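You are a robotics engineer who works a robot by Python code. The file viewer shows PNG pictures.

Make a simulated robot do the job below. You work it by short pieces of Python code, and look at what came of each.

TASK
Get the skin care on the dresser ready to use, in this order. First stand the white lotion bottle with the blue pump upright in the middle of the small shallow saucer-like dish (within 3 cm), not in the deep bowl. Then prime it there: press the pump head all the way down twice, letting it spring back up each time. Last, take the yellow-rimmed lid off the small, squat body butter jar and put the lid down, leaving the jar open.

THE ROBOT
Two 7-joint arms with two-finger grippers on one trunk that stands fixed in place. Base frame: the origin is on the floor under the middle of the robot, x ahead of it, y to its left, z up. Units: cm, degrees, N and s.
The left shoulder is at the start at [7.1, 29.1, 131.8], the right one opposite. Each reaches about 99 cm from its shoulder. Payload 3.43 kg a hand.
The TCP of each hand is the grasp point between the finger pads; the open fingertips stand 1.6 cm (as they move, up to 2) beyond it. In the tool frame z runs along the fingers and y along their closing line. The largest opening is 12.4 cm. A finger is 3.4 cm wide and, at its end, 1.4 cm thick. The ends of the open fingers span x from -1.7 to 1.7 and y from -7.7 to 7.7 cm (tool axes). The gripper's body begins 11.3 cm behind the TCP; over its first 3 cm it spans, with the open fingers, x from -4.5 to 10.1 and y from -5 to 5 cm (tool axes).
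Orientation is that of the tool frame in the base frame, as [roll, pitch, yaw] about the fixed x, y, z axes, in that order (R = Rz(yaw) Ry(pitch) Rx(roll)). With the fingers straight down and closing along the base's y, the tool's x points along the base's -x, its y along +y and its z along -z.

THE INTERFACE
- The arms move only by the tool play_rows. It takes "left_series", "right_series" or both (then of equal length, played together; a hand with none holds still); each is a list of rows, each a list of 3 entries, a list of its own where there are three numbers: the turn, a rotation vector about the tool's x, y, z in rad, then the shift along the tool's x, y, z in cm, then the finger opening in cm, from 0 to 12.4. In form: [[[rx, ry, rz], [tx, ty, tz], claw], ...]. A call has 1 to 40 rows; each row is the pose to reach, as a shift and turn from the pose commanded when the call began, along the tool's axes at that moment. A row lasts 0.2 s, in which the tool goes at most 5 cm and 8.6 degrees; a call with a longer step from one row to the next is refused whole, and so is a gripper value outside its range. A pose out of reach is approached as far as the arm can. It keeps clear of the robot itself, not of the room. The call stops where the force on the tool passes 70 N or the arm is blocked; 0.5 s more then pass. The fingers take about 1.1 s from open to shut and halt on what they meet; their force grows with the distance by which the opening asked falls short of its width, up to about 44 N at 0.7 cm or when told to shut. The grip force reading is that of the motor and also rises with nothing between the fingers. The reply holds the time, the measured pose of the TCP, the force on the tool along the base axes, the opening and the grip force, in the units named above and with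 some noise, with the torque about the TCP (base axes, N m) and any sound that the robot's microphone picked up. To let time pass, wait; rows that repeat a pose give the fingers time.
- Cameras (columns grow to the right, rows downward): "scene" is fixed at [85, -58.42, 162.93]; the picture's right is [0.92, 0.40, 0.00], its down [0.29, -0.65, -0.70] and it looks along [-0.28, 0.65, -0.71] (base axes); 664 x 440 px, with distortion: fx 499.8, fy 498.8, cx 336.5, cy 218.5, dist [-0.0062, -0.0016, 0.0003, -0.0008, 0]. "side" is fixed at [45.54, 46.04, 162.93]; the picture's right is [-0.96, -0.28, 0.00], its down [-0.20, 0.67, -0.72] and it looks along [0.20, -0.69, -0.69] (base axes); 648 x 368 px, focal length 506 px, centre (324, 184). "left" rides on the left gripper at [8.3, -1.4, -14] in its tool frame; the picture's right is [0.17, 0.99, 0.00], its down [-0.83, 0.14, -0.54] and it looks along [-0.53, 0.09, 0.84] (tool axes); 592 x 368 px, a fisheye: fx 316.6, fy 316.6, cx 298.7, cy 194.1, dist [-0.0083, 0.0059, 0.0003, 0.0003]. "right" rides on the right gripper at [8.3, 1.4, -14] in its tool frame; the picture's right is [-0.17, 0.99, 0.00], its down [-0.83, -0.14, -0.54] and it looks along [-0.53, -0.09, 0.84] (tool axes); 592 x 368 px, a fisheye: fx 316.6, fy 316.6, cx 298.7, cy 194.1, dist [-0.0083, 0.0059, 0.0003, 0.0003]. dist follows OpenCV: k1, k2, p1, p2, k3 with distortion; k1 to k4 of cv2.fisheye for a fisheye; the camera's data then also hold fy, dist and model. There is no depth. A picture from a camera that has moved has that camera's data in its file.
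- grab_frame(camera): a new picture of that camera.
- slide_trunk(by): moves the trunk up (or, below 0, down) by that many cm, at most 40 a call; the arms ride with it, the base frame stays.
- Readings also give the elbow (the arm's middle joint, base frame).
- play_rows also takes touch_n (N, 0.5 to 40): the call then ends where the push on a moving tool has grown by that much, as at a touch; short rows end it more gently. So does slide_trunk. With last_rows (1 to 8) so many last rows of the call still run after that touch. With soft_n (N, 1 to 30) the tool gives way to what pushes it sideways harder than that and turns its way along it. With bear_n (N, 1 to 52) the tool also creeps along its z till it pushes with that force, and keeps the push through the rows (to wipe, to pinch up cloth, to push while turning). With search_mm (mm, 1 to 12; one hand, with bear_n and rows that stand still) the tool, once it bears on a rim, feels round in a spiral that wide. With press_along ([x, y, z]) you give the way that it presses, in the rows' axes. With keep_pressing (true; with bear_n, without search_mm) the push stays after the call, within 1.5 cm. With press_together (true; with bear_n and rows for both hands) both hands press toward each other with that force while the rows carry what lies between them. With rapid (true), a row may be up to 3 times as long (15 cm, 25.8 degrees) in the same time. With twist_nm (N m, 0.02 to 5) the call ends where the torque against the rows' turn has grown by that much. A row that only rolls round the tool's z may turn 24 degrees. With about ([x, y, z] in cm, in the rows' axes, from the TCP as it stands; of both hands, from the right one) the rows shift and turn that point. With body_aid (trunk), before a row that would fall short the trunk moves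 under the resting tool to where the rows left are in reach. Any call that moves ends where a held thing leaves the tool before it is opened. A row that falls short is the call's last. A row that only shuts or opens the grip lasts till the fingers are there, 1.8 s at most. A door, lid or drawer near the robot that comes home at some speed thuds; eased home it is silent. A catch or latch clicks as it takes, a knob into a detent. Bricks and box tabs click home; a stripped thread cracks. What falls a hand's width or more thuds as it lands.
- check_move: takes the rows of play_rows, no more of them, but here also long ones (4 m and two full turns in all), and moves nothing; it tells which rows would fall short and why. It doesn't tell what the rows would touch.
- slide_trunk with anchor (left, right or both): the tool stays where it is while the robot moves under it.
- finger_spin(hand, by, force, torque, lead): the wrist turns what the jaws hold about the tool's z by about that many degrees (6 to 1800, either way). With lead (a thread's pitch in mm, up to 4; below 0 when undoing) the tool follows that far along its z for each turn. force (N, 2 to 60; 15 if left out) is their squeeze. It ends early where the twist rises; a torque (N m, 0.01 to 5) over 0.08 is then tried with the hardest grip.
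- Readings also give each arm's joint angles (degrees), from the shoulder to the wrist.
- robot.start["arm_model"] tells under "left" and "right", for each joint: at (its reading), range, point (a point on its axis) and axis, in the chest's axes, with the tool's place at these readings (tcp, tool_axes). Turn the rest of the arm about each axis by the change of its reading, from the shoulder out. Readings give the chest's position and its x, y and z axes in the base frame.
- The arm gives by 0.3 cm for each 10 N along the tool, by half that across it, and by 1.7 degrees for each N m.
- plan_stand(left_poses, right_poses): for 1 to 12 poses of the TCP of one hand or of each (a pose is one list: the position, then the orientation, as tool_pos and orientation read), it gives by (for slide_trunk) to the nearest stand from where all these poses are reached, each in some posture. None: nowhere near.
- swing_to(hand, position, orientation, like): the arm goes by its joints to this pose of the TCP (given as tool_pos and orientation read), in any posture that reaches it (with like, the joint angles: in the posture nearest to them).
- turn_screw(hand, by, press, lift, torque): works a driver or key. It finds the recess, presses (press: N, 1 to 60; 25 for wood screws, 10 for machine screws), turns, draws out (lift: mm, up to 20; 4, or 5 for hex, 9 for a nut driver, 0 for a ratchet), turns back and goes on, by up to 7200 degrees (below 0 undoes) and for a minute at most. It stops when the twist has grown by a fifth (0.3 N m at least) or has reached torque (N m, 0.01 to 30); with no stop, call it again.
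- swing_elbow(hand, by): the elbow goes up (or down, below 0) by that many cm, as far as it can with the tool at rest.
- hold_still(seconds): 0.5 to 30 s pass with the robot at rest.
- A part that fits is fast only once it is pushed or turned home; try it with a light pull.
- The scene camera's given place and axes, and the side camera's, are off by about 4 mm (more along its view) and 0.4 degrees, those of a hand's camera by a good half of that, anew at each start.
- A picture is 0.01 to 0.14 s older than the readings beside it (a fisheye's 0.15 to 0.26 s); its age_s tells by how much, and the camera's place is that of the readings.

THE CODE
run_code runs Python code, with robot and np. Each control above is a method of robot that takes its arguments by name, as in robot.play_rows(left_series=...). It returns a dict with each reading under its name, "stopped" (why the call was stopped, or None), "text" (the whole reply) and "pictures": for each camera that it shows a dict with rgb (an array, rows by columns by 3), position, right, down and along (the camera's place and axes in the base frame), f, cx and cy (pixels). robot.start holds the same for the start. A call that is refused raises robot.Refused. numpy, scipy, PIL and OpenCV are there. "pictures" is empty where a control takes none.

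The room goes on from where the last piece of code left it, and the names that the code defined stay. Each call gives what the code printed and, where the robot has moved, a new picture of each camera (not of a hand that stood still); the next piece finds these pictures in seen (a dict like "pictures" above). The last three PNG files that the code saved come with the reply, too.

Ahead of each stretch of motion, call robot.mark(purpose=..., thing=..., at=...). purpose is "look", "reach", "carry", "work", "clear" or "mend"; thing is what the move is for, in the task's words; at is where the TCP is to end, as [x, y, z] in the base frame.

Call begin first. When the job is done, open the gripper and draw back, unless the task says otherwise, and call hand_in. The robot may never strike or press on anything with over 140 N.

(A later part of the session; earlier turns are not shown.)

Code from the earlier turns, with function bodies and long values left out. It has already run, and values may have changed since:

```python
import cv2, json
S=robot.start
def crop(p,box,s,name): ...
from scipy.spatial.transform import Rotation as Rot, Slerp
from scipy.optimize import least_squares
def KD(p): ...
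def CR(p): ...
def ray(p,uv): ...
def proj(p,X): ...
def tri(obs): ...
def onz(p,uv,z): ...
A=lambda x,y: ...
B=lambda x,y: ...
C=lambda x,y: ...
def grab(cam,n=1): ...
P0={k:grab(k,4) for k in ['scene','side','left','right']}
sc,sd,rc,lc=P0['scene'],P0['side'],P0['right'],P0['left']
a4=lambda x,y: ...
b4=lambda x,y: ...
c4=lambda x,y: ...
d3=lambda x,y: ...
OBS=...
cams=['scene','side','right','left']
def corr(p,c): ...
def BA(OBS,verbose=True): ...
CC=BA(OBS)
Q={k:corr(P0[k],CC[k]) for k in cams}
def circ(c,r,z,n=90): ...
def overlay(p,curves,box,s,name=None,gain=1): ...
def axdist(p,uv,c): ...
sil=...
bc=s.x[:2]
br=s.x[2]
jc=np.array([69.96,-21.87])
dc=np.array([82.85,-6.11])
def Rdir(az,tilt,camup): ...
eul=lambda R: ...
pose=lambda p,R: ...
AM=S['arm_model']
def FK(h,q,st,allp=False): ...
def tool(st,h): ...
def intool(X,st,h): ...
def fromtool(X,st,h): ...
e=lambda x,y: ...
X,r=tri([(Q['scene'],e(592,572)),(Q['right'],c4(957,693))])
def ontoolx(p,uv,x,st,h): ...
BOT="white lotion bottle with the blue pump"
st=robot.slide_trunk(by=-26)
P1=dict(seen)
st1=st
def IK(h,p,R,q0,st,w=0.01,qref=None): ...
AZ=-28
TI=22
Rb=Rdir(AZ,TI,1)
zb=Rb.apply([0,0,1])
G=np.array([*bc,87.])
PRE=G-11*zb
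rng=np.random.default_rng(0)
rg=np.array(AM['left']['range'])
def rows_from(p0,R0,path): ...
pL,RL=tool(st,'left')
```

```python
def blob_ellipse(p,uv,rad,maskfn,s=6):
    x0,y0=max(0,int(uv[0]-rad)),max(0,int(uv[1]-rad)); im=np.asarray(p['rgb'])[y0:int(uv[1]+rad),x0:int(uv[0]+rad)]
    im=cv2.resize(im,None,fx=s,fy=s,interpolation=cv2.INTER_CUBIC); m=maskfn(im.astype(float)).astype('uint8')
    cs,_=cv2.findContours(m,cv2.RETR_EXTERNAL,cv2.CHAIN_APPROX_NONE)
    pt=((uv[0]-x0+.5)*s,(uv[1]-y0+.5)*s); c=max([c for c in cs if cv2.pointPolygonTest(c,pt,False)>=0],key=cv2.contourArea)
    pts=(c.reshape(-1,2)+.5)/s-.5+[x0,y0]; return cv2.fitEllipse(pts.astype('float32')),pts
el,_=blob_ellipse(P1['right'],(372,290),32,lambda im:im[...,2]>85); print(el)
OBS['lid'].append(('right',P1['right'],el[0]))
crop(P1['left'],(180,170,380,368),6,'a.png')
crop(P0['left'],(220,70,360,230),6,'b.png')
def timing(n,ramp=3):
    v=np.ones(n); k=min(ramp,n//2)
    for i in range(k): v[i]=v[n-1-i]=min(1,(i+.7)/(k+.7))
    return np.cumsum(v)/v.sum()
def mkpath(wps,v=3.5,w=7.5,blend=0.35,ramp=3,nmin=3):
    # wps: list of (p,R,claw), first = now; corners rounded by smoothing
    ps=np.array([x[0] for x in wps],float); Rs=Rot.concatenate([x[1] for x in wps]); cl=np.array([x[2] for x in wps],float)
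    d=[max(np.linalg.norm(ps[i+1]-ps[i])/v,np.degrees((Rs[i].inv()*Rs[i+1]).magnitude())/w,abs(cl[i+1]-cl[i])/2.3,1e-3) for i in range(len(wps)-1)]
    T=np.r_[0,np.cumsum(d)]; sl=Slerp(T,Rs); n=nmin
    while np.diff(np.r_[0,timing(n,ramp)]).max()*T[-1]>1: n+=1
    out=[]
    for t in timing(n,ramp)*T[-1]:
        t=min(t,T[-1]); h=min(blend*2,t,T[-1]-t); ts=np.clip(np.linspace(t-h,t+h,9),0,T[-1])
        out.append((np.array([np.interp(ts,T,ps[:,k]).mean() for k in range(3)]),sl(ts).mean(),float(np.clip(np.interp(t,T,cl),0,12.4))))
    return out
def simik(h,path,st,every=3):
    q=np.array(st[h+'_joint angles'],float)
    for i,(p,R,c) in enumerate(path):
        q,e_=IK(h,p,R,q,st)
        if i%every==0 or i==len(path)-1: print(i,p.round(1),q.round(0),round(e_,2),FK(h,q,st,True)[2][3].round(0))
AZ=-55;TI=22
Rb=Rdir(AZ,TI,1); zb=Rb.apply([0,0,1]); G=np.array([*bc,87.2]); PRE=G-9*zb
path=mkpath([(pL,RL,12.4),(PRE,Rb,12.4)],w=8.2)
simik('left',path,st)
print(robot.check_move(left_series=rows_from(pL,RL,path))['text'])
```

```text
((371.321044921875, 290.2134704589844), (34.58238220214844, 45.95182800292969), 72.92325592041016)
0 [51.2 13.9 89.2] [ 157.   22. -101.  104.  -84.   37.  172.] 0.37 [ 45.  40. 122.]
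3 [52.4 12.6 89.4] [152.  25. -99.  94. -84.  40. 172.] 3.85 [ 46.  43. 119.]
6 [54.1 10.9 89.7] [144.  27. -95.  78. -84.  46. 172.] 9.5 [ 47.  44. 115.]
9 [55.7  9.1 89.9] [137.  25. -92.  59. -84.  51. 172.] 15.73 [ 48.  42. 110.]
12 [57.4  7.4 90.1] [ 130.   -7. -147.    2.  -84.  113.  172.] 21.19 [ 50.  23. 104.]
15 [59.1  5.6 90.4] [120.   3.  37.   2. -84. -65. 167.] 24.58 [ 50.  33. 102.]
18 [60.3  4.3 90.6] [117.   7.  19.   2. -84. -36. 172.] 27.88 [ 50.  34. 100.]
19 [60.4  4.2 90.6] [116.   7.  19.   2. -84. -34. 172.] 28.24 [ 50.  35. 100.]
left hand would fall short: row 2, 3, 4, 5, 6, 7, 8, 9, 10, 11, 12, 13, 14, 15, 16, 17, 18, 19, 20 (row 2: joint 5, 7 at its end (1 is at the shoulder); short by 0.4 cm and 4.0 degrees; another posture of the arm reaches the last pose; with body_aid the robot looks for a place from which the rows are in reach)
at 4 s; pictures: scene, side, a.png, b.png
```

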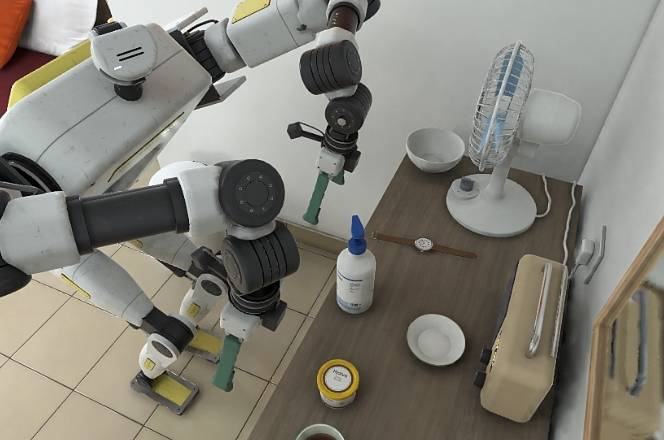

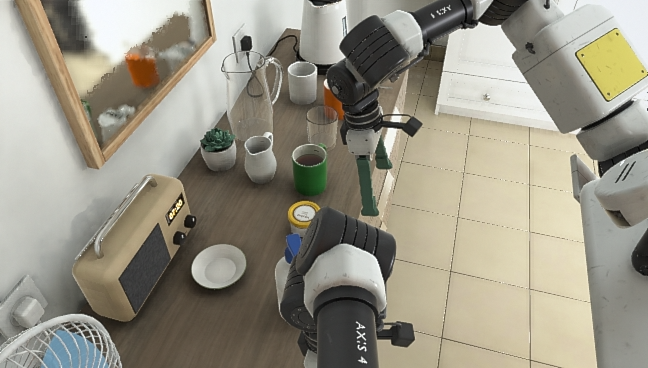

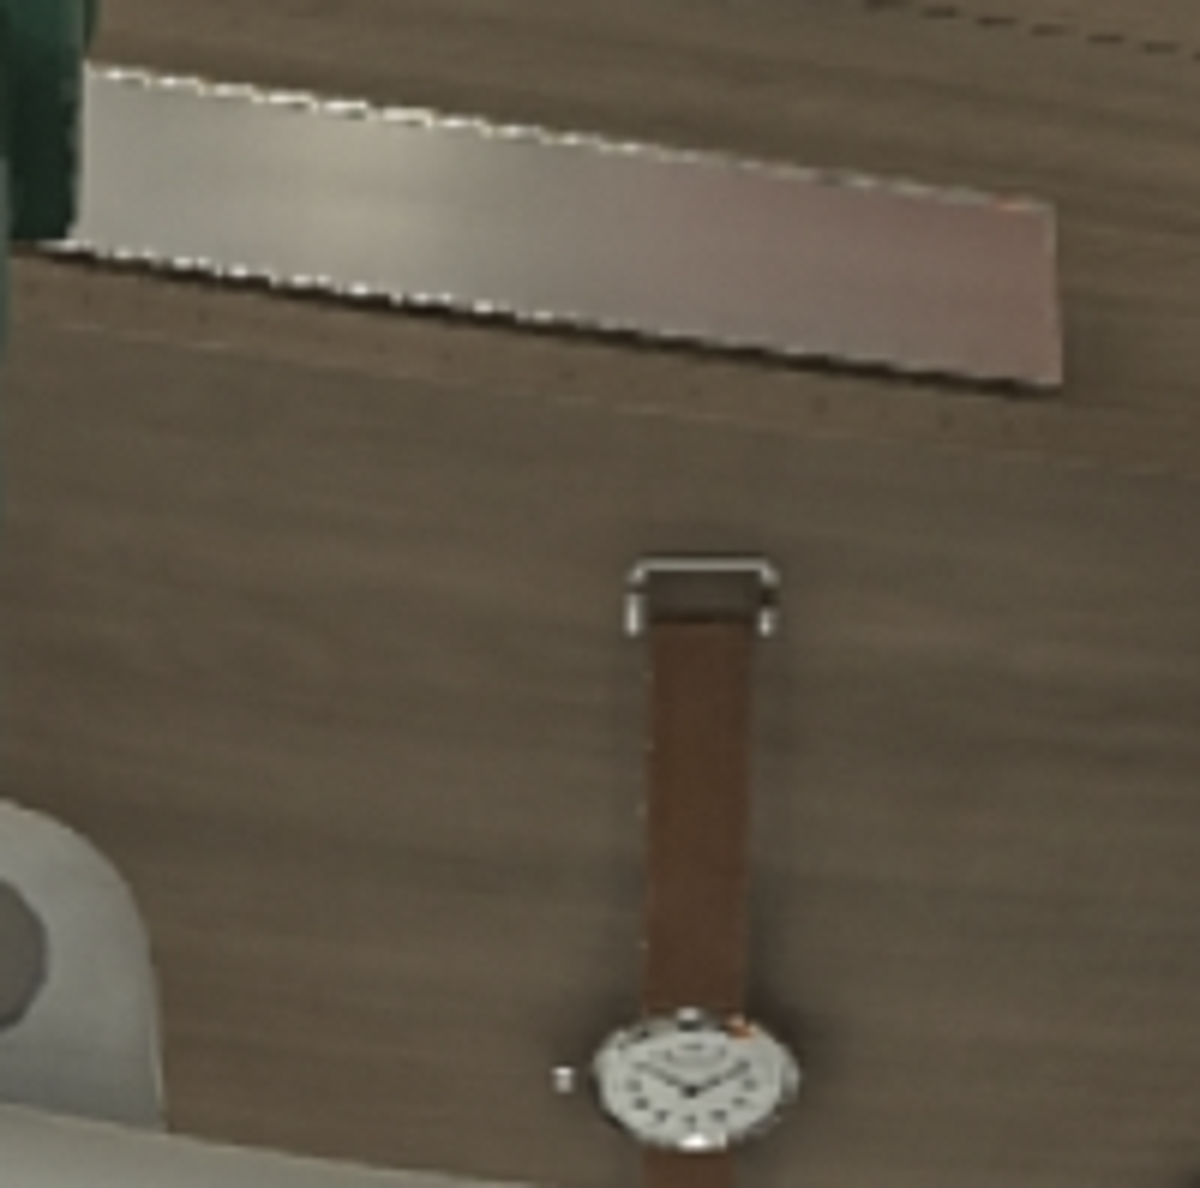

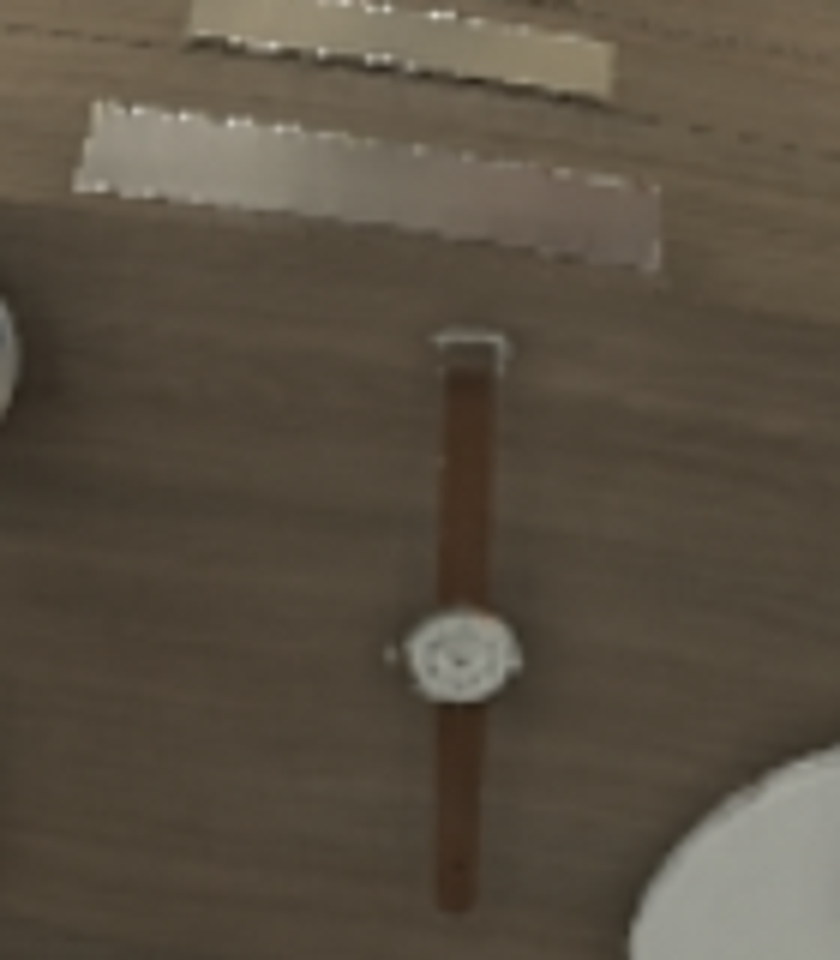

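```python
f6=lambda x,y:(180+x/6-.5,170+y/6-.5); g6=lambda x,y:(220+x/6-.5,70+y/6-.5)
OBS['watch']=[OBS['watch'][0],OBS['watch'][1],('left',lc,g6(461,659)),('left',P1['left'],f6(692,1087))]
OBS['buckle']=[OBS['buckle'][0],OBS['buckle'][1],('left',lc,g6(471,338)),('left',P1['left'],f6(703,567))]
OBS['h1']=[('right',rc,c4(1262,68)),('left',lc,g6(660,186)),('left',P1['left'],f6(1056,208))]
OBS['h2']=[('right',rc,c4(1288,115)),('left',lc,g6(660,272)),('left',P1['left'],f6(1062,386))]
CC=BA(OBS); Q={k:corr(P0[k],CC[k]) for k in cams}
s=least_squares(lambda x:[axdist(Q[k],uv,x[:2])[0]-x[2] for k,uv in sil],[65,-3,3.5]); print(s.x); bc=s.x[:2]
AZ=-52;TI=24
Rb=Rdir(AZ,TI,1); zb=Rb.apply([0,0,1]); G=np.array([*bc,87.3]); PRE=G-9*zb
q0=np.array(st['left_joint angles'],float)
for ref in ([140,25,-95,125,-60,-40,-30],[115,30,-80,125,-50,-40,-70]):
    q1,e_=IK('left',PRE,Rb,ref,st); print(q1.round(0),e_,FK('left',q1,st,True)[2][3].round(0))
```

```text
[[ 0.41 -0.11  0.31 -0.28  0.11 -0.3 ]
 [-0.02  0.08  0.09 -0.22 -0.04  0.26]
 [ 0.1  -0.07  0.17  0.06  0.07  0.24]
 [-0.18  0.   -0.23 -0.07 -0.19 -0.09]]
lid [ 69.88 -21.76  84.67] [0.2, 0.1, 0.3, 0.3, 0.2]
sfloor [82.62 -6.08 80.33] [0.0, 0.0]
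srim [82.71 -6.08 81.73] [0.0, 0.0]
watch [73.49 17.09 80.56] [0.2, 0.6, 0.1, 0.2]
strap [85.1  18.79 79.76] [0.2, 0.2, 0.1]
buckle [62.04 15.5  79.91] [0.5, 0.5, 0.3, 0.1]
noz [63.13  0.94 99.55] [0.9, 0.1, 1.0]
hb [65.53 -3.54 99.89] [0.8, 0.1, 2.0]
mug [ 72.86 -35.    88.95] [0.6, 0.1, 0.4]
grTL [92.3  -4.67 93.22] [0.0, 0.1, 0.1]
grBL [92.3  -4.58 82.56] [0.2, 0.1, 0.3]
grTR [92.36  8.28 93.11] [0.1, 0.2, 0.3]
grBR [92.46  8.19 82.34] [0.2, 0.3]
knob1 [ 90.92 -12.76  85.3 ] [0.3, 0.2, 0.8]
knob2 [90.95 -8.07 85.29] [0.3, 0.2, 0.8]
fanknob [77.76 35.89 84.71] [1.7, 0.6, 0.3]
h1 [57.72 21.44 73.48] [0.3, 0.3, 0.3]
h2 [60.05 21.62 76.03] [0.3, 0.0, 0.1]
[65.11260398 -2.6401437   3.70009793]
[126.  48. -89. 133. -27. -31. -78.] 0.03465755200841224 [ 40.  56. 104.]
[113.  47. -71. 133. -38. -31. -80.] 0.011260314831622738 [40. 55. 99.]
at 4 s; pictures: none, as the robot has not moved
```

```python
jc=np.array([69.88,-21.76]); dc=np.array([82.67,-6.08]); ZT=79.65
G=np.array([*bc,87.8]); PRE=G-9*zb
q1,e_=IK('left',PRE,Rb,[140,35,-100,130,-40,-35,-50],st); print(q1.round(0))
wps=[(pL,RL,12.4)]
for u in np.linspace(0,1,9)[1:-1]:
    p,R=FK('left',q0+(q1-q0)*u,st); wps.append((pL+(PRE-pL)*u,Rot.from_matrix(R),12.4))
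wps.append((PRE,Rb,12.4))
path=mkpath(wps,w=8.3,ramp=2)
simik('left',path,st)
def handpts(c):
    o=c/2; pts=[]
    for sy in (-1,1):
        for x in (-1.7,1.7):
            for yy in (o,o+1.5): pts.append([x,sy*yy,1.8]);pts.append([x*.7,sy*(yy*.6+1.2),-4])
        for x in (-2.6,2.6):
            for z in (-11.3,-16): pts.append([x,sy*5,z])
        pts+= [[-4.5,sy*2,-11.3],[-4.5,sy*2,-16],[10.2,sy*3,-14],[8,sy*3,-12.5],[7,sy*3,-14],[9,sy*3,-16.5]]
    for a in np.linspace(0,2*np.pi,8,endpoint=False):
        for z,r in ((-19,4.2),(-24.5,6)): pts.append([r*np.cos(a),r*np.sin(a),z])
    return np.array(pts)
def clear(path,obst):
    X=np.concatenate([R.apply(handpts(c))+p for p,R,c in path]); out={}
    out['dresser']=round(float(np.min(np.hypot(np.maximum(59.7-X[:,0],0),np.maximum(X[:,2]-ZT,0)))),1)
    for n,(c,r,zt) in obst.items():
        out[n]=round(float(np.min(np.hypot(np.maximum(np.linalg.norm(X[:,:2]-c,axis=1)-r,0),np.maximum(X[:,2]-zt,0)))),1)
    return out
print(len(path),clear(path,{'bottle':(bc,3.7,93),'pump':(np.array([64.2,-1.2]),2.8,100)}))
print(robot.check_move(left_series=rows_from(pL,RL,path))['text'])
```

```text
[134.  48. -97. 133. -22. -30. -76.]
0 [51.1 13.9 89.2] [ 157.   21. -101.  106.  -84.   36.  171.] 0.0 [ 45.  40. 123.]
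3 [51.8 13.2 89.4] [ 158.   24. -101.  109.  -79.   33.  153.] 0.0 [ 45.  42. 123.]
6 [52.6 12.3 89.6] [ 158.   27. -100.  112.  -74.   29.  132.] 0.0 [ 44.  44. 123.]
9 [53.4 11.4 89.8] [ 158.   30. -100.  115.  -68.   25.  110.] 0.0 [ 43.  46. 122.]
12 [54.2 10.5 90. ] [ 158.   34. -101.  118.  -63.   20.   88.] 0.0 [ 42.  48. 121.]
15 [55.   9.5 90.2] [ 157.   37. -101.  121.  -57.   15.   66.] 0.0 [ 41.  50. 120.]
18 [55.9  8.5 90.4] [ 155.   41. -102.  124.  -50.    8.   42.] 0.0 [ 41.  52. 119.]
21 [56.8  7.5 90.7] [ 153.   44. -102.  127.  -44.    1.   17.] 0.0 [ 40.  54. 117.]
24 [57.7  6.4 90.9] [ 150.   46. -103.  129.  -37.   -7.   -9.] 0.0 [ 39.  55. 115.]
27 [58.7  5.3 91.1] [ 146.   48. -104.  131.  -29.  -17.  -37.] 0.0 [ 40.  55. 113.]
30 [59.7  4.2 91.4] [ 142.   47. -105.  133.  -21.  -28.  -66.] 0.0 [ 40.  55. 111.]
32 [60.1  3.8 91.5] [ 140.   47. -105.  133.  -17.  -30.  -76.] 0.0 [ 40.  55. 110.]
33 {'dresser': 4.6, 'bottle': 2.7, 'pump': 1.7}
left hand would fall short: row 24, 25, 26, 27, 28, 29, 30, 31, 32, 33 (row 24: joint 5, 7 at its end (1 is at the shoulder); short by 0.2 cm and 164.0 degrees; another posture of the arm reaches the last pose; with body_aid the robot looks for a place from which the rows are in reach)
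at 4 s; pictures: scene, side
```

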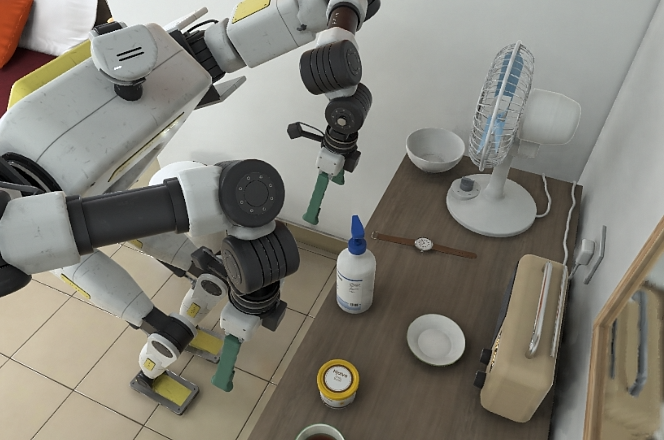

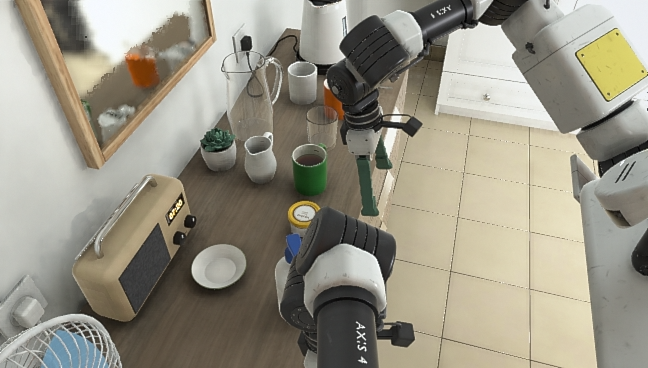

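```python
print('wall',onz(Q['scene'],a4(150,548),0),onz(Q['scene'],a4(345,622),0),onz(corr(P1['left'],CC['left']),(445,100),0))
def rows_from(p0,R0,path):
    out=[];prev=np.zeros(3)
    for p,R,c in path:
        v=(R0.inv()*R).as_rotvec(); n=np.linalg.norm(v)
        if n>1e-6:
            v2=v/n*(n-2*np.pi)
            if np.linalg.norm(v2-prev)<np.linalg.norm(v-prev): v=v2
        prev=v; out.append([[float(x) for x in v],[float(x) for x in R0.inv().apply(np.array(p)-p0)],float(c)])
    return out
print(robot.check_move(left_series=rows_from(pL,RL,path)))
```

```text
wall [ 6.02 69.57  0.  ] [29.96 68.56  0.  ] [41.32 67.72  0.  ]
{'stopped': None, 'text': 'every row is in reach', 'every row is in reach': '', 'pictures': {}}
at 4 s; pictures: scene, side
```

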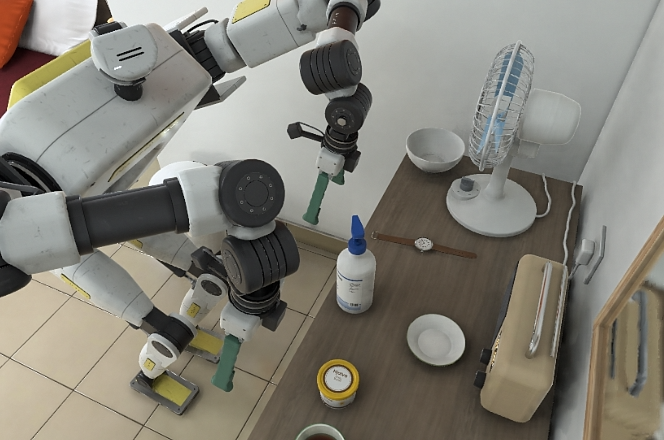

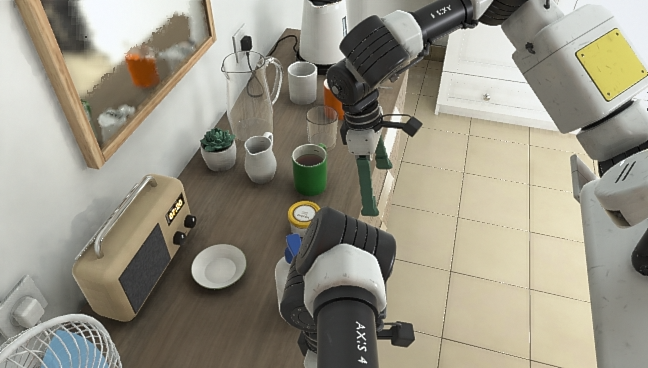

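```python
AZ=-48;TI=24
Rb=Rdir(AZ,TI,1); zb=Rb.apply([0,0,1]); G=np.array([*bc,87.8]); PRE=G-10*zb
q1,e_=IK('left',PRE,Rb,[140,35,-100,130,-40,-35,-50],st); print(q1.round(0),FK('left',q1,st,True)[2][3].round(0))
wps=[(pL,RL,12.4)]
for u in np.linspace(0,1,9)[1:-1]:
    p,R=FK('left',q0+(q1-q0)*u,st); wps.append((pL+(PRE-pL)*u,Rot.from_matrix(R),12.4))
wps.append((PRE,Rb,12.4))
path=mkpath(wps,w=8.3,ramp=2)
print(len(path),clear(path,{'bottle':(bc,3.7,93),'pump':(np.array([64.2,-1.2]),2.8,100)}))
CMD={'left':(pL,RL,12.4),'right':(*tool(st,'right'),12.4)}
def kw_(left,right):
    return {h+'_series':rows_from(CMD[h][0],CMD[h][1],p) for h,p in (('left',left),('right',right)) if p}
def chk(left=None,right=None): return robot.check_move(**kw_(left,right))['text']
def play(left=None,right=None,check=True,show=True,**k):
    global st
    if check:
        t=chk(left,right)
        if t!='every row is in reach': raise RuntimeError(t)
    st=robot.play_rows(**kw_(left,right),**k)
    for h,p in (('left',left),('right',right)):
        if p:
            CMD[h]=p[-1] if not st['stopped'] else (*tool(st,h),p[-1][2])
    if show: print(st['text'])
    return st
robot.mark(purpose="reach",thing=BOT,at=PRE.round(1).tolist())
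play(left=path); print(PRE,eul(Rb))
```

```text
[135.  47. -97. 137. -26. -38. -70.] [ 41.  55. 108.]
33 {'dresser': 5.2, 'bottle': 3.3, 'pump': 2.3}
time: 10.8
left_tool_pos: [59.16, 4.07, 91.56]
left_orientation: [-179.8, -65.4, -47.9]
left_contact_force: [-0.6, -0.6, -0.5]
left_torque: [0.01, 0.02, 0.0]
left_opening: 12.41
left_gripper_force: 0.0
left_joint angles: [134.0, 46.4, -95.7, 136.9, -27.8, -38.1, -69.3]
left_elbow: [41.43, 54.57, 107.92]
right_tool_pos: [55.96, -26.31, 93.06]
right_orientation: [180.0, -12.8, 180.0]
right_contact_force: [0.3, 0.3, -0.3]
right_torque: [0.05, -0.03, 0.01]
right_opening: 12.38
right_gripper_force: 0.0
right_joint angles: [169.6, 27.5, -120.8, 96.8, -83.6, 44.4, 148.9]
right_elbow: [40.62, -44.14, 127.56]
left joints allow a turn about the tool's z of: [100.0, -240.0]
trunk travel left (down, up): [-21.3, 37.8]
chest position: [10.68, -0.05, 107.43]
chest axes: [[0.7676, 0.0001, -0.6409], [0.0, 1.0, 0.0002], [0.6409, -0.0001, 0.7676]]
[58.99979172  4.1488221  91.86736643] [180.0, -66.0, -47.99999999999999]
at 11 s; pictures: scene, left, side
```

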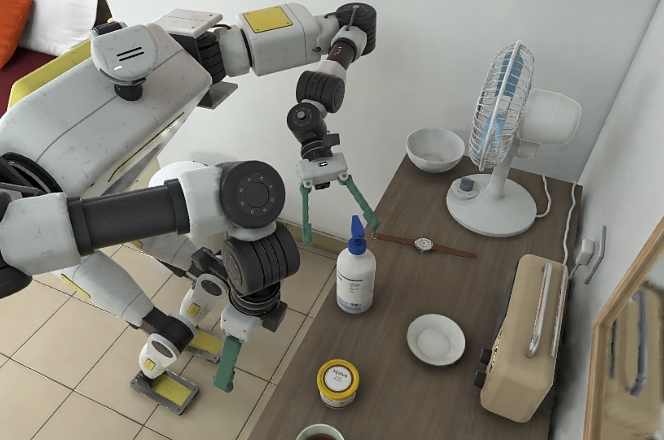

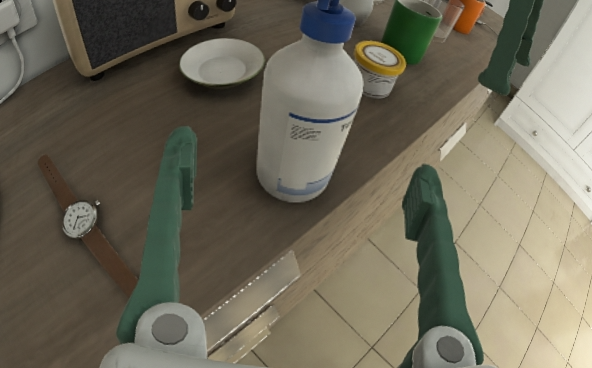

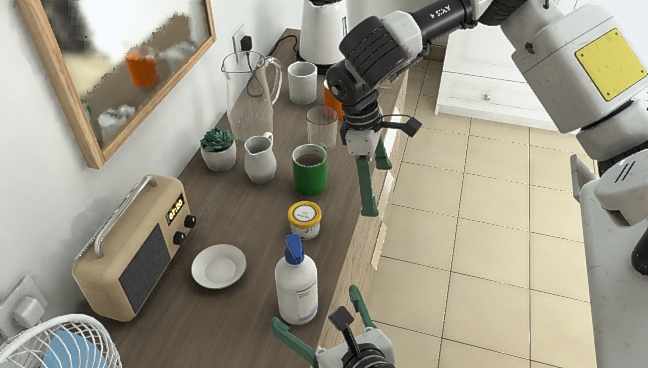

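```python
L2=grab('left',3); print(L2['position'],L2['along'],seen['left']['position'],seen['left']['along'])
cur=[circ(bc,3.7,80.1),circ(bc,3.7,91.5),circ(bc,1.65,95.4),circ(bc,1.65,96.9),circ(jc,3.1,79.7),circ(jc,3.55,84.7),circ(jc,3.55,84.0),circ(dc,5.45,81.75),circ(dc,3.1,80.3),[[73.49,17.09,80.56]],[[85.1,18.79,79.76]]]
overlay(corr(L2,CC['left']),cur,(20,0,430,240),4,'a.png')
overlay(L2,[],(340,25,420,105),12,'b.png');
```

```text
[ 53.81  11.74 104.99] [ 0.3014 -0.4642 -0.8328] [ 53.81  11.74 104.99] [ 0.3014 -0.4642 -0.8328]
at 11 s; pictures: a.png, b.png
```

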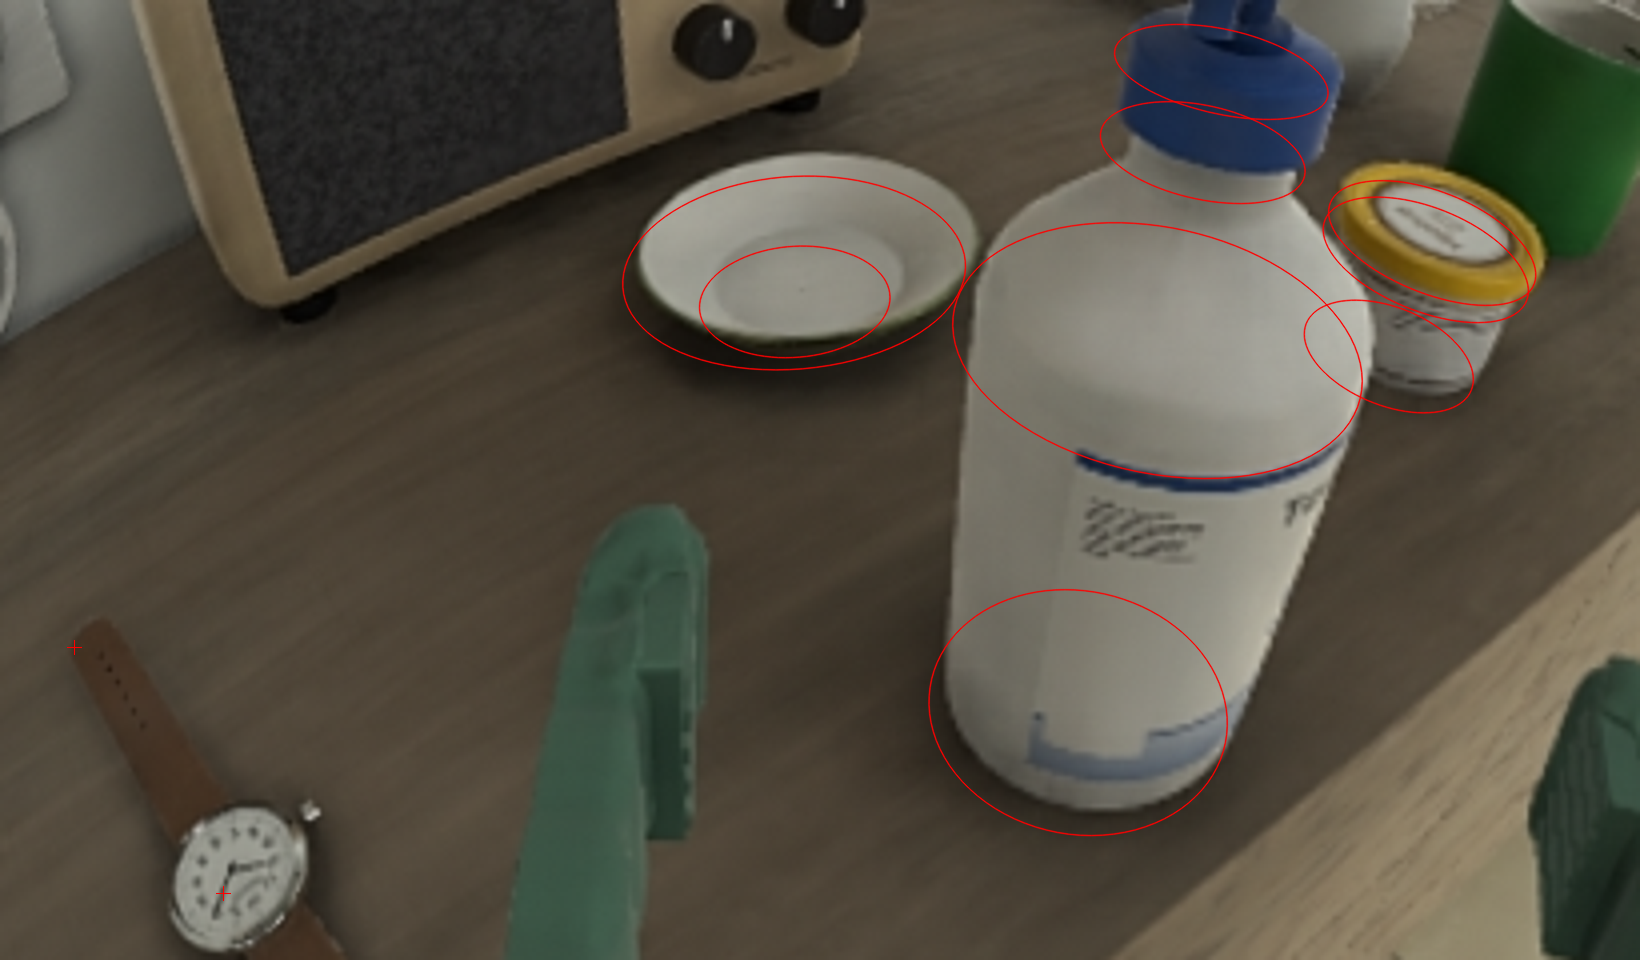

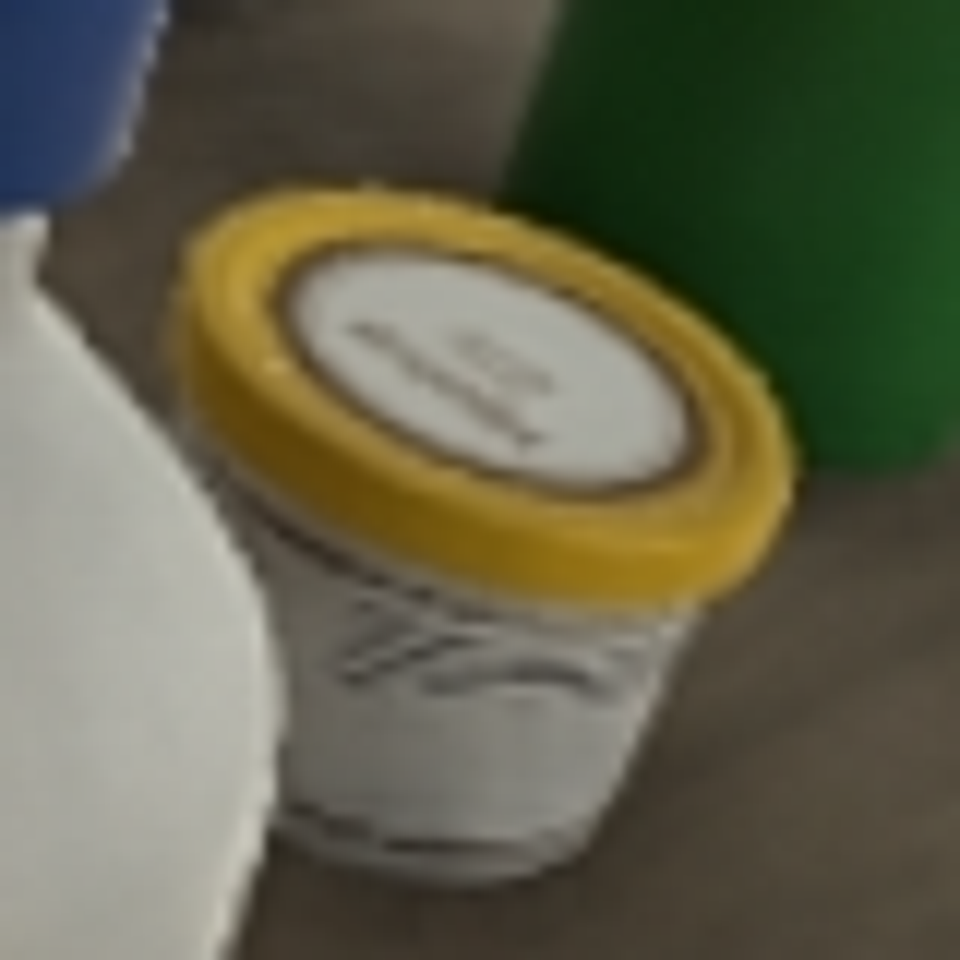

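```python
h4=lambda x,y:(20+x/4-.5,y/4-.5)
OBS['watch'].append(('left',L2,h4(232,870)))
OBS['strap'].append(('left',L2,h4(87,622)))
OBS['sfloor'].append(('left',L2,h4(808,283)))
OBS['lid'].append(('left',L2,(340+492/12-.5,25+365/12-.5)))
OBS['grBL'].append(('left',L2,h4(628,128)))
OBS['grBR'].append(('left',L2,h4(290,278)))
CC=BA(OBS); Q={k:corr(P0[k],CC[k]) for k in cams}
s=least_squares(lambda x:[axdist(Q[k],uv,x[:2])[0]-x[2] for k,uv in sil],[65,-3,3.5]); print(s.x)
for p,s_ in ((P0['left'],S),(P1['left'],st1),(L2,st)):
    print(intool(p['position'],s_,'left'),tool(s_,'left')[1].inv().apply(p['along']).round(3))
```

```text
[[ 0.36 -0.16  0.26 -0.26  0.15 -0.23]
 [-0.11 -0.06  0.13 -0.09  0.02  0.32]
 [ 0.04  0.11 -0.01  0.02  0.    0.28]
 [-0.31  0.21 -0.36 -0.08 -0.31 -0.05]]
lid [ 69.88 -21.9   85.1 ] [0.3, 0.1, 0.3, 0.3, 0.2, 0.4]
sfloor [82.59 -6.29 80.7 ] [0.1, 0.2, 0.2]
srim [82.7  -6.29 82.14] [0.0, 0.0]
watch [73.56 16.88 80.89] [0.2, 0.5, 0.3, 0.1, 0.1]
strap [85.09 18.4  80.26] [0.2, 0.1, 0.5, 0.3]
buckle [62.13 15.3  80.26] [0.5, 0.4, 0.4, 0.1]
noz [63.19  0.76 99.86] [0.8, 0.1, 1.0]
hb [ 65.58  -3.72 100.21] [0.8, 0.2, 2.1]
mug [ 72.84 -35.11  89.38] [0.6, 0.1, 0.4]
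grTL [92.28 -4.88 93.59] [0.1, 0.1, 0.1]
grBL [92.25 -4.84 82.99] [0.4, 0.2, 0.3, 0.3]
grTR [92.35  8.04 93.47] [0.1, 0.3, 0.2]
grBR [92.39  8.   82.8 ] [0.3, 0.2, 0.3]
knob1 [ 90.88 -12.97  85.71] [0.3, 0.2, 0.9]
knob2 [90.91 -8.28 85.69] [0.4, 0.2, 0.9]
fanknob [77.82 35.56 85.11] [1.6, 0.6, 0.3]
h1 [57.84 21.2  73.86] [0.3, 0.3, 0.3]
h2 [60.16 21.39 76.39] [0.3, 0.1, 0.2]
[65.16509805 -2.83580002  3.68970465]
[  8.04  -1.42 -13.76] [-0.531  0.091  0.843]
[  8.18  -1.61 -13.97] [-0.531  0.094  0.842]
[  8.35  -1.22 -14.02] [-0.53   0.091  0.843]
at 11 s; pictures: none, as the robot has not moved
```

```python
bc=s.x[:2]; jc=np.array([69.88,-21.9]); dc=np.array([82.62,-6.29]); ZT=80.05
CAMT={'left':np.array([8.3,-1.4,-14]),'right':np.array([8.3,1.4,-14])}
def camtool(h,p=None):
    p=p or grab(h); R=tool(st,h)[1]; return np.array(p['position'])-R.apply(CAMT[h]),R
pc,Rc=camtool('left',L2); print(pc)
CMD['left']=((pc+tool(st,'left')[0])/2,Rc,12.4)
hd=lambda az:np.array([np.cos(np.radians(az)),np.sin(np.radians(az)),0])
G=np.array([*bc,88.3])+0.4*hd(AZ)
path=mkpath([CMD['left'],(G-3*zb,Rb,11.5),(G,Rb,9.6)],v=2.6)
path+=[(G,Rb,8.0),(G,Rb,6.7)]
robot.mark(purpose="reach",thing=BOT,at=G.round(1).tolist())
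play(left=path);
```

```text
[59.02808057  3.94971853 91.61341038]
time: 13.6
left_tool_pos: [65.53, -3.21, 88.36]
left_orientation: [179.6, -66.5, -47.9]
left_contact_force: [0.6, 0.3, 0.0]
left_mean force: [0.2, -0.27, 0.01]
left_torque: [-0.05, 0.02, 0.04]
left_opening: 6.95
left_gripper_force: 10.1
left_joint angles: [127.6, 34.1, -96.1, 120.9, -20.1, -37.0, -78.3]
left_elbow: [45.77, 47.96, 104.28]
right_tool_pos: [55.97, -26.28, 93.06]
right_orientation: [180.0, -12.8, 180.0]
right_contact_force: [-0.9, -0.1, -1.0]
right_mean force: [0.04, 0.08, -0.06]
right_torque: [0.0, 0.0, 0.02]
right_opening: 12.38
right_gripper_force: 0.1
right_joint angles: [169.6, 27.5, -120.8, 96.8, -83.5, 44.4, 148.9]
right_elbow: [40.86, -44.59, 127.24]
left joints allow a turn about the tool's z of: [100.0, -270.0]
trunk travel left (down, up): [-21.3, 37.8]
chest position: [10.68, -0.03, 107.44]
chest axes: [[0.7677, 0.0, -0.6408], [0.0, 1.0, 0.0], [0.6408, 0.0, 0.7677]]
at 14 s; pictures: scene, left, side
```

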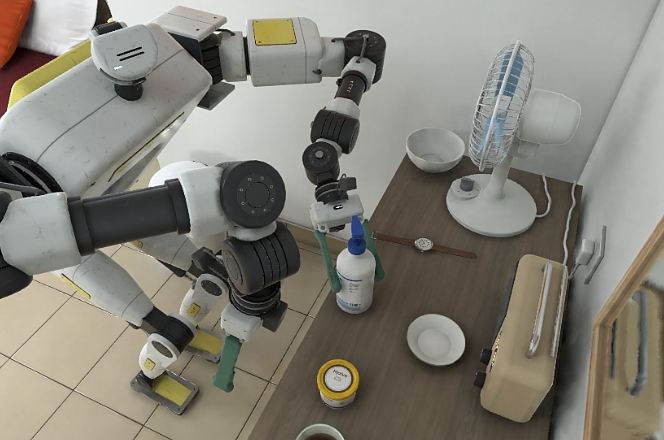

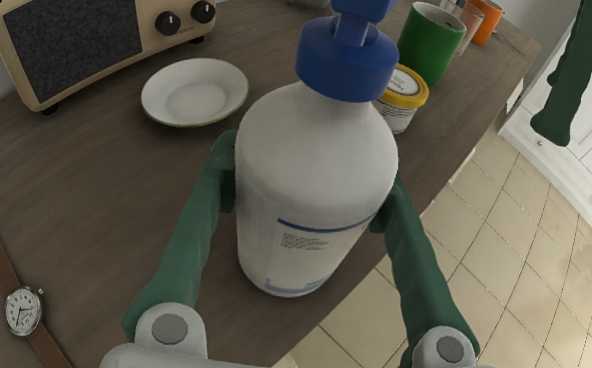

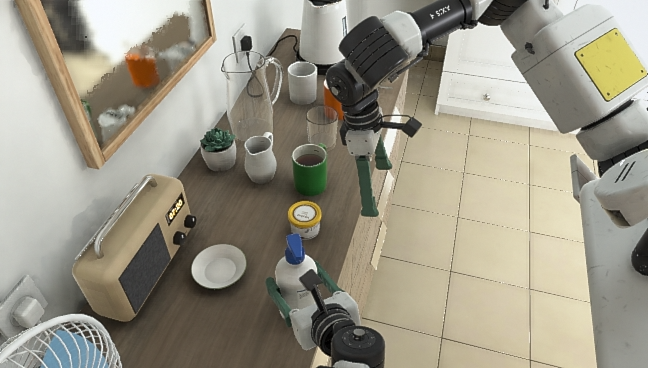

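```python
L3=grab('left',2); stG=st; pG,RG=camtool('left',L3); print(pG)
AZ2=-36; Rd=Rdir(AZ2,TI,1)
D=np.array([*dc,88.3+0.65])+0.4*hd(AZ2)
up=np.array([0,0,1.]); c=6.25
path=[(G,Rb,c)]+mkpath([(G,Rb,c),(G+3.5*up+0.05*(D-G),Rb,c),(D+3.8*up-0.15*(D-G),Rdir(AZ2-1.5,TI,1),c),(D+2.4*up,Rd,c)],v=2.2,blend=.5)
robot.mark(purpose="carry",thing=BOT,at=D.round(1).tolist())
play(left=path)
L4=grab('left',2); print(camtool('left',L4)[0],D+2.4*up)
cur=[circ(dc,3.7,80.5+3.05),circ(dc,3.7,92+3.05),[[*dc,100.2+3.05]],circ(dc,5.45,82.15)]
overlay(corr(grab('scene',3),CC['scene']),cur,(370,220,510,380),6,'a.png')
overlay(corr(grab('side',3),CC['side']),cur,(150,160,290,310),6,'b.png');
```

```text
[65.64116656 -3.19767156 88.26994774]
time: 17.4
left_tool_pos: [82.95, -6.69, 91.46]
left_orientation: [-179.6, -66.5, -36.8]
left_contact_force: [1.1, -0.4, -4.3]
left_torque: [-0.03, -0.03, -0.01]
left_opening: 6.95
left_gripper_force: 41.0
left_joint angles: [131.3, 18.0, -94.0, 88.2, -25.0, -30.1, -73.7]
left_elbow: [49.98, 37.95, 106.72]
right_tool_pos: [56.0, -26.29, 93.05]
right_orientation: [180.0, -12.8, 180.0]
right_contact_force: [0.2, 0.5, 0.8]
right_torque: [0.01, 0.01, 0.0]
right_opening: 12.38
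right_gripper_force: 0.1
right_joint angles: [169.7, 27.5, -120.8, 96.8, -83.6, 44.4, 148.9]
right_elbow: [40.86, -44.59, 127.24]
left joints allow a turn about the tool's z of: [140.0, -270.0]
trunk travel left (down, up): [-21.3, 37.8]
chest position: [10.74, -0.04, 107.32]
chest axes: [[0.7672, 0.0, -0.6414], [0.0, 1.0, 0.0001], [0.6414, -0.0001, 0.7672]]
[82.9572095  -6.70614662 91.49215318] [82.9436068 -6.5251141 91.35     ]
at 17 s; pictures: scene, left, side, a.png, b.png
```

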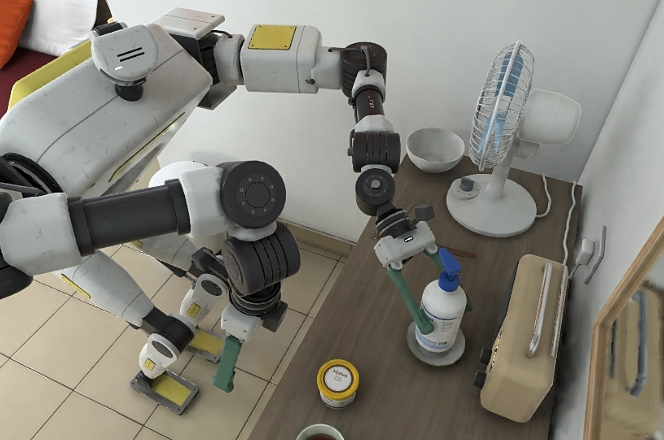

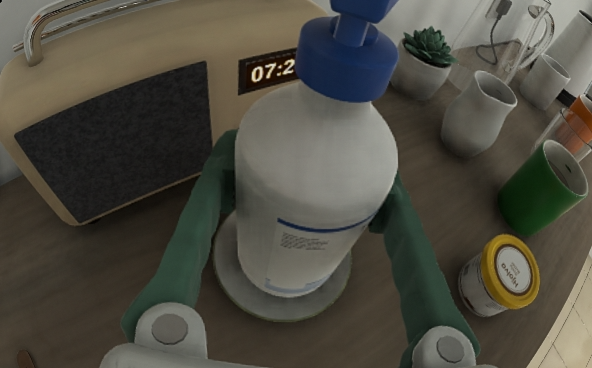

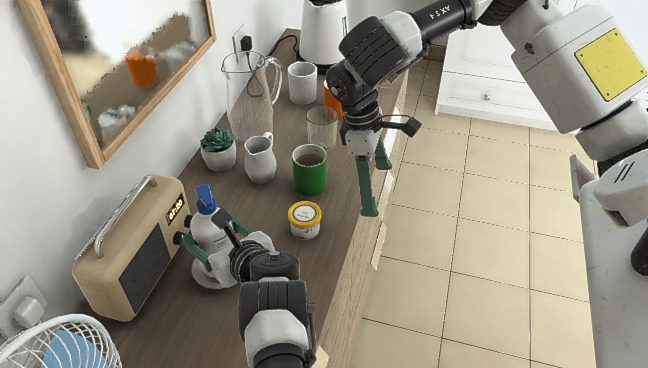

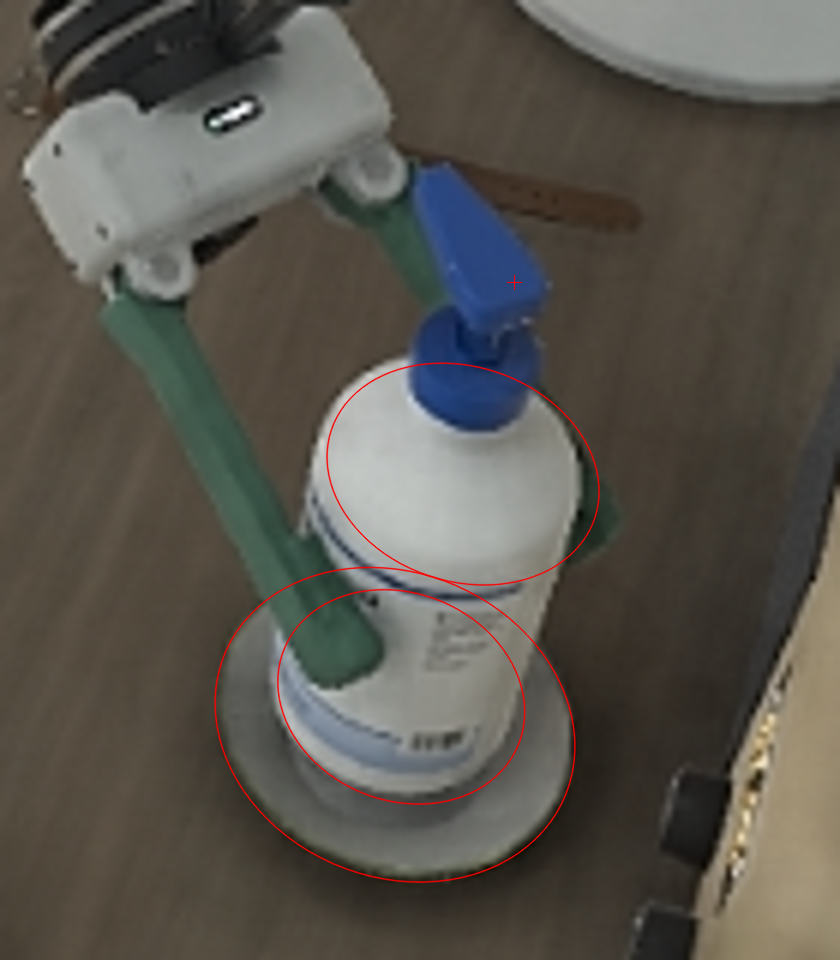

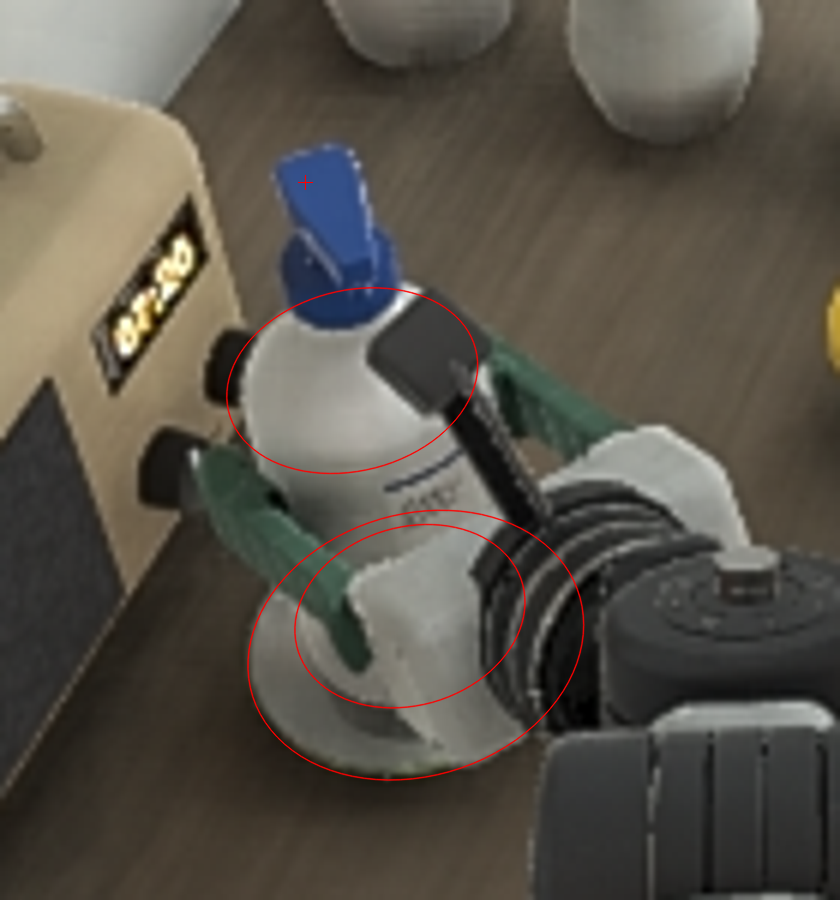

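```python
def xfer(pa,pb,X):
    a,b=corr(pa,CC['left']),corr(pb,CC['left']); return (np.array(X)-a['position'])@CR(a).T@CR(b)+b['position']
b0,b1=xfer(L3,L4,[[*bc,ZT],[*bc,100.2]]); print(b0,b1)
cur=[xfer(L3,L4,circ(bc,3.65,80.5)),xfer(L3,L4,circ(bc,3.65,92)),xfer(L3,L4,circ(bc,1.6,97.3)),circ(dc,5.45,82.15),circ(jc,3.55,85.1),circ(jc,3.55,84.4),circ(jc,3.0,ZT)]
overlay(corr(L4,CC['left']),cur,(190,0,560,340),4,'a.png',1.4);
```

```text
[82.4567013  -6.4250059  83.28029032] [ 82.39038241  -6.49158574 103.42873978]
at 17 s; pictures: a.png
```

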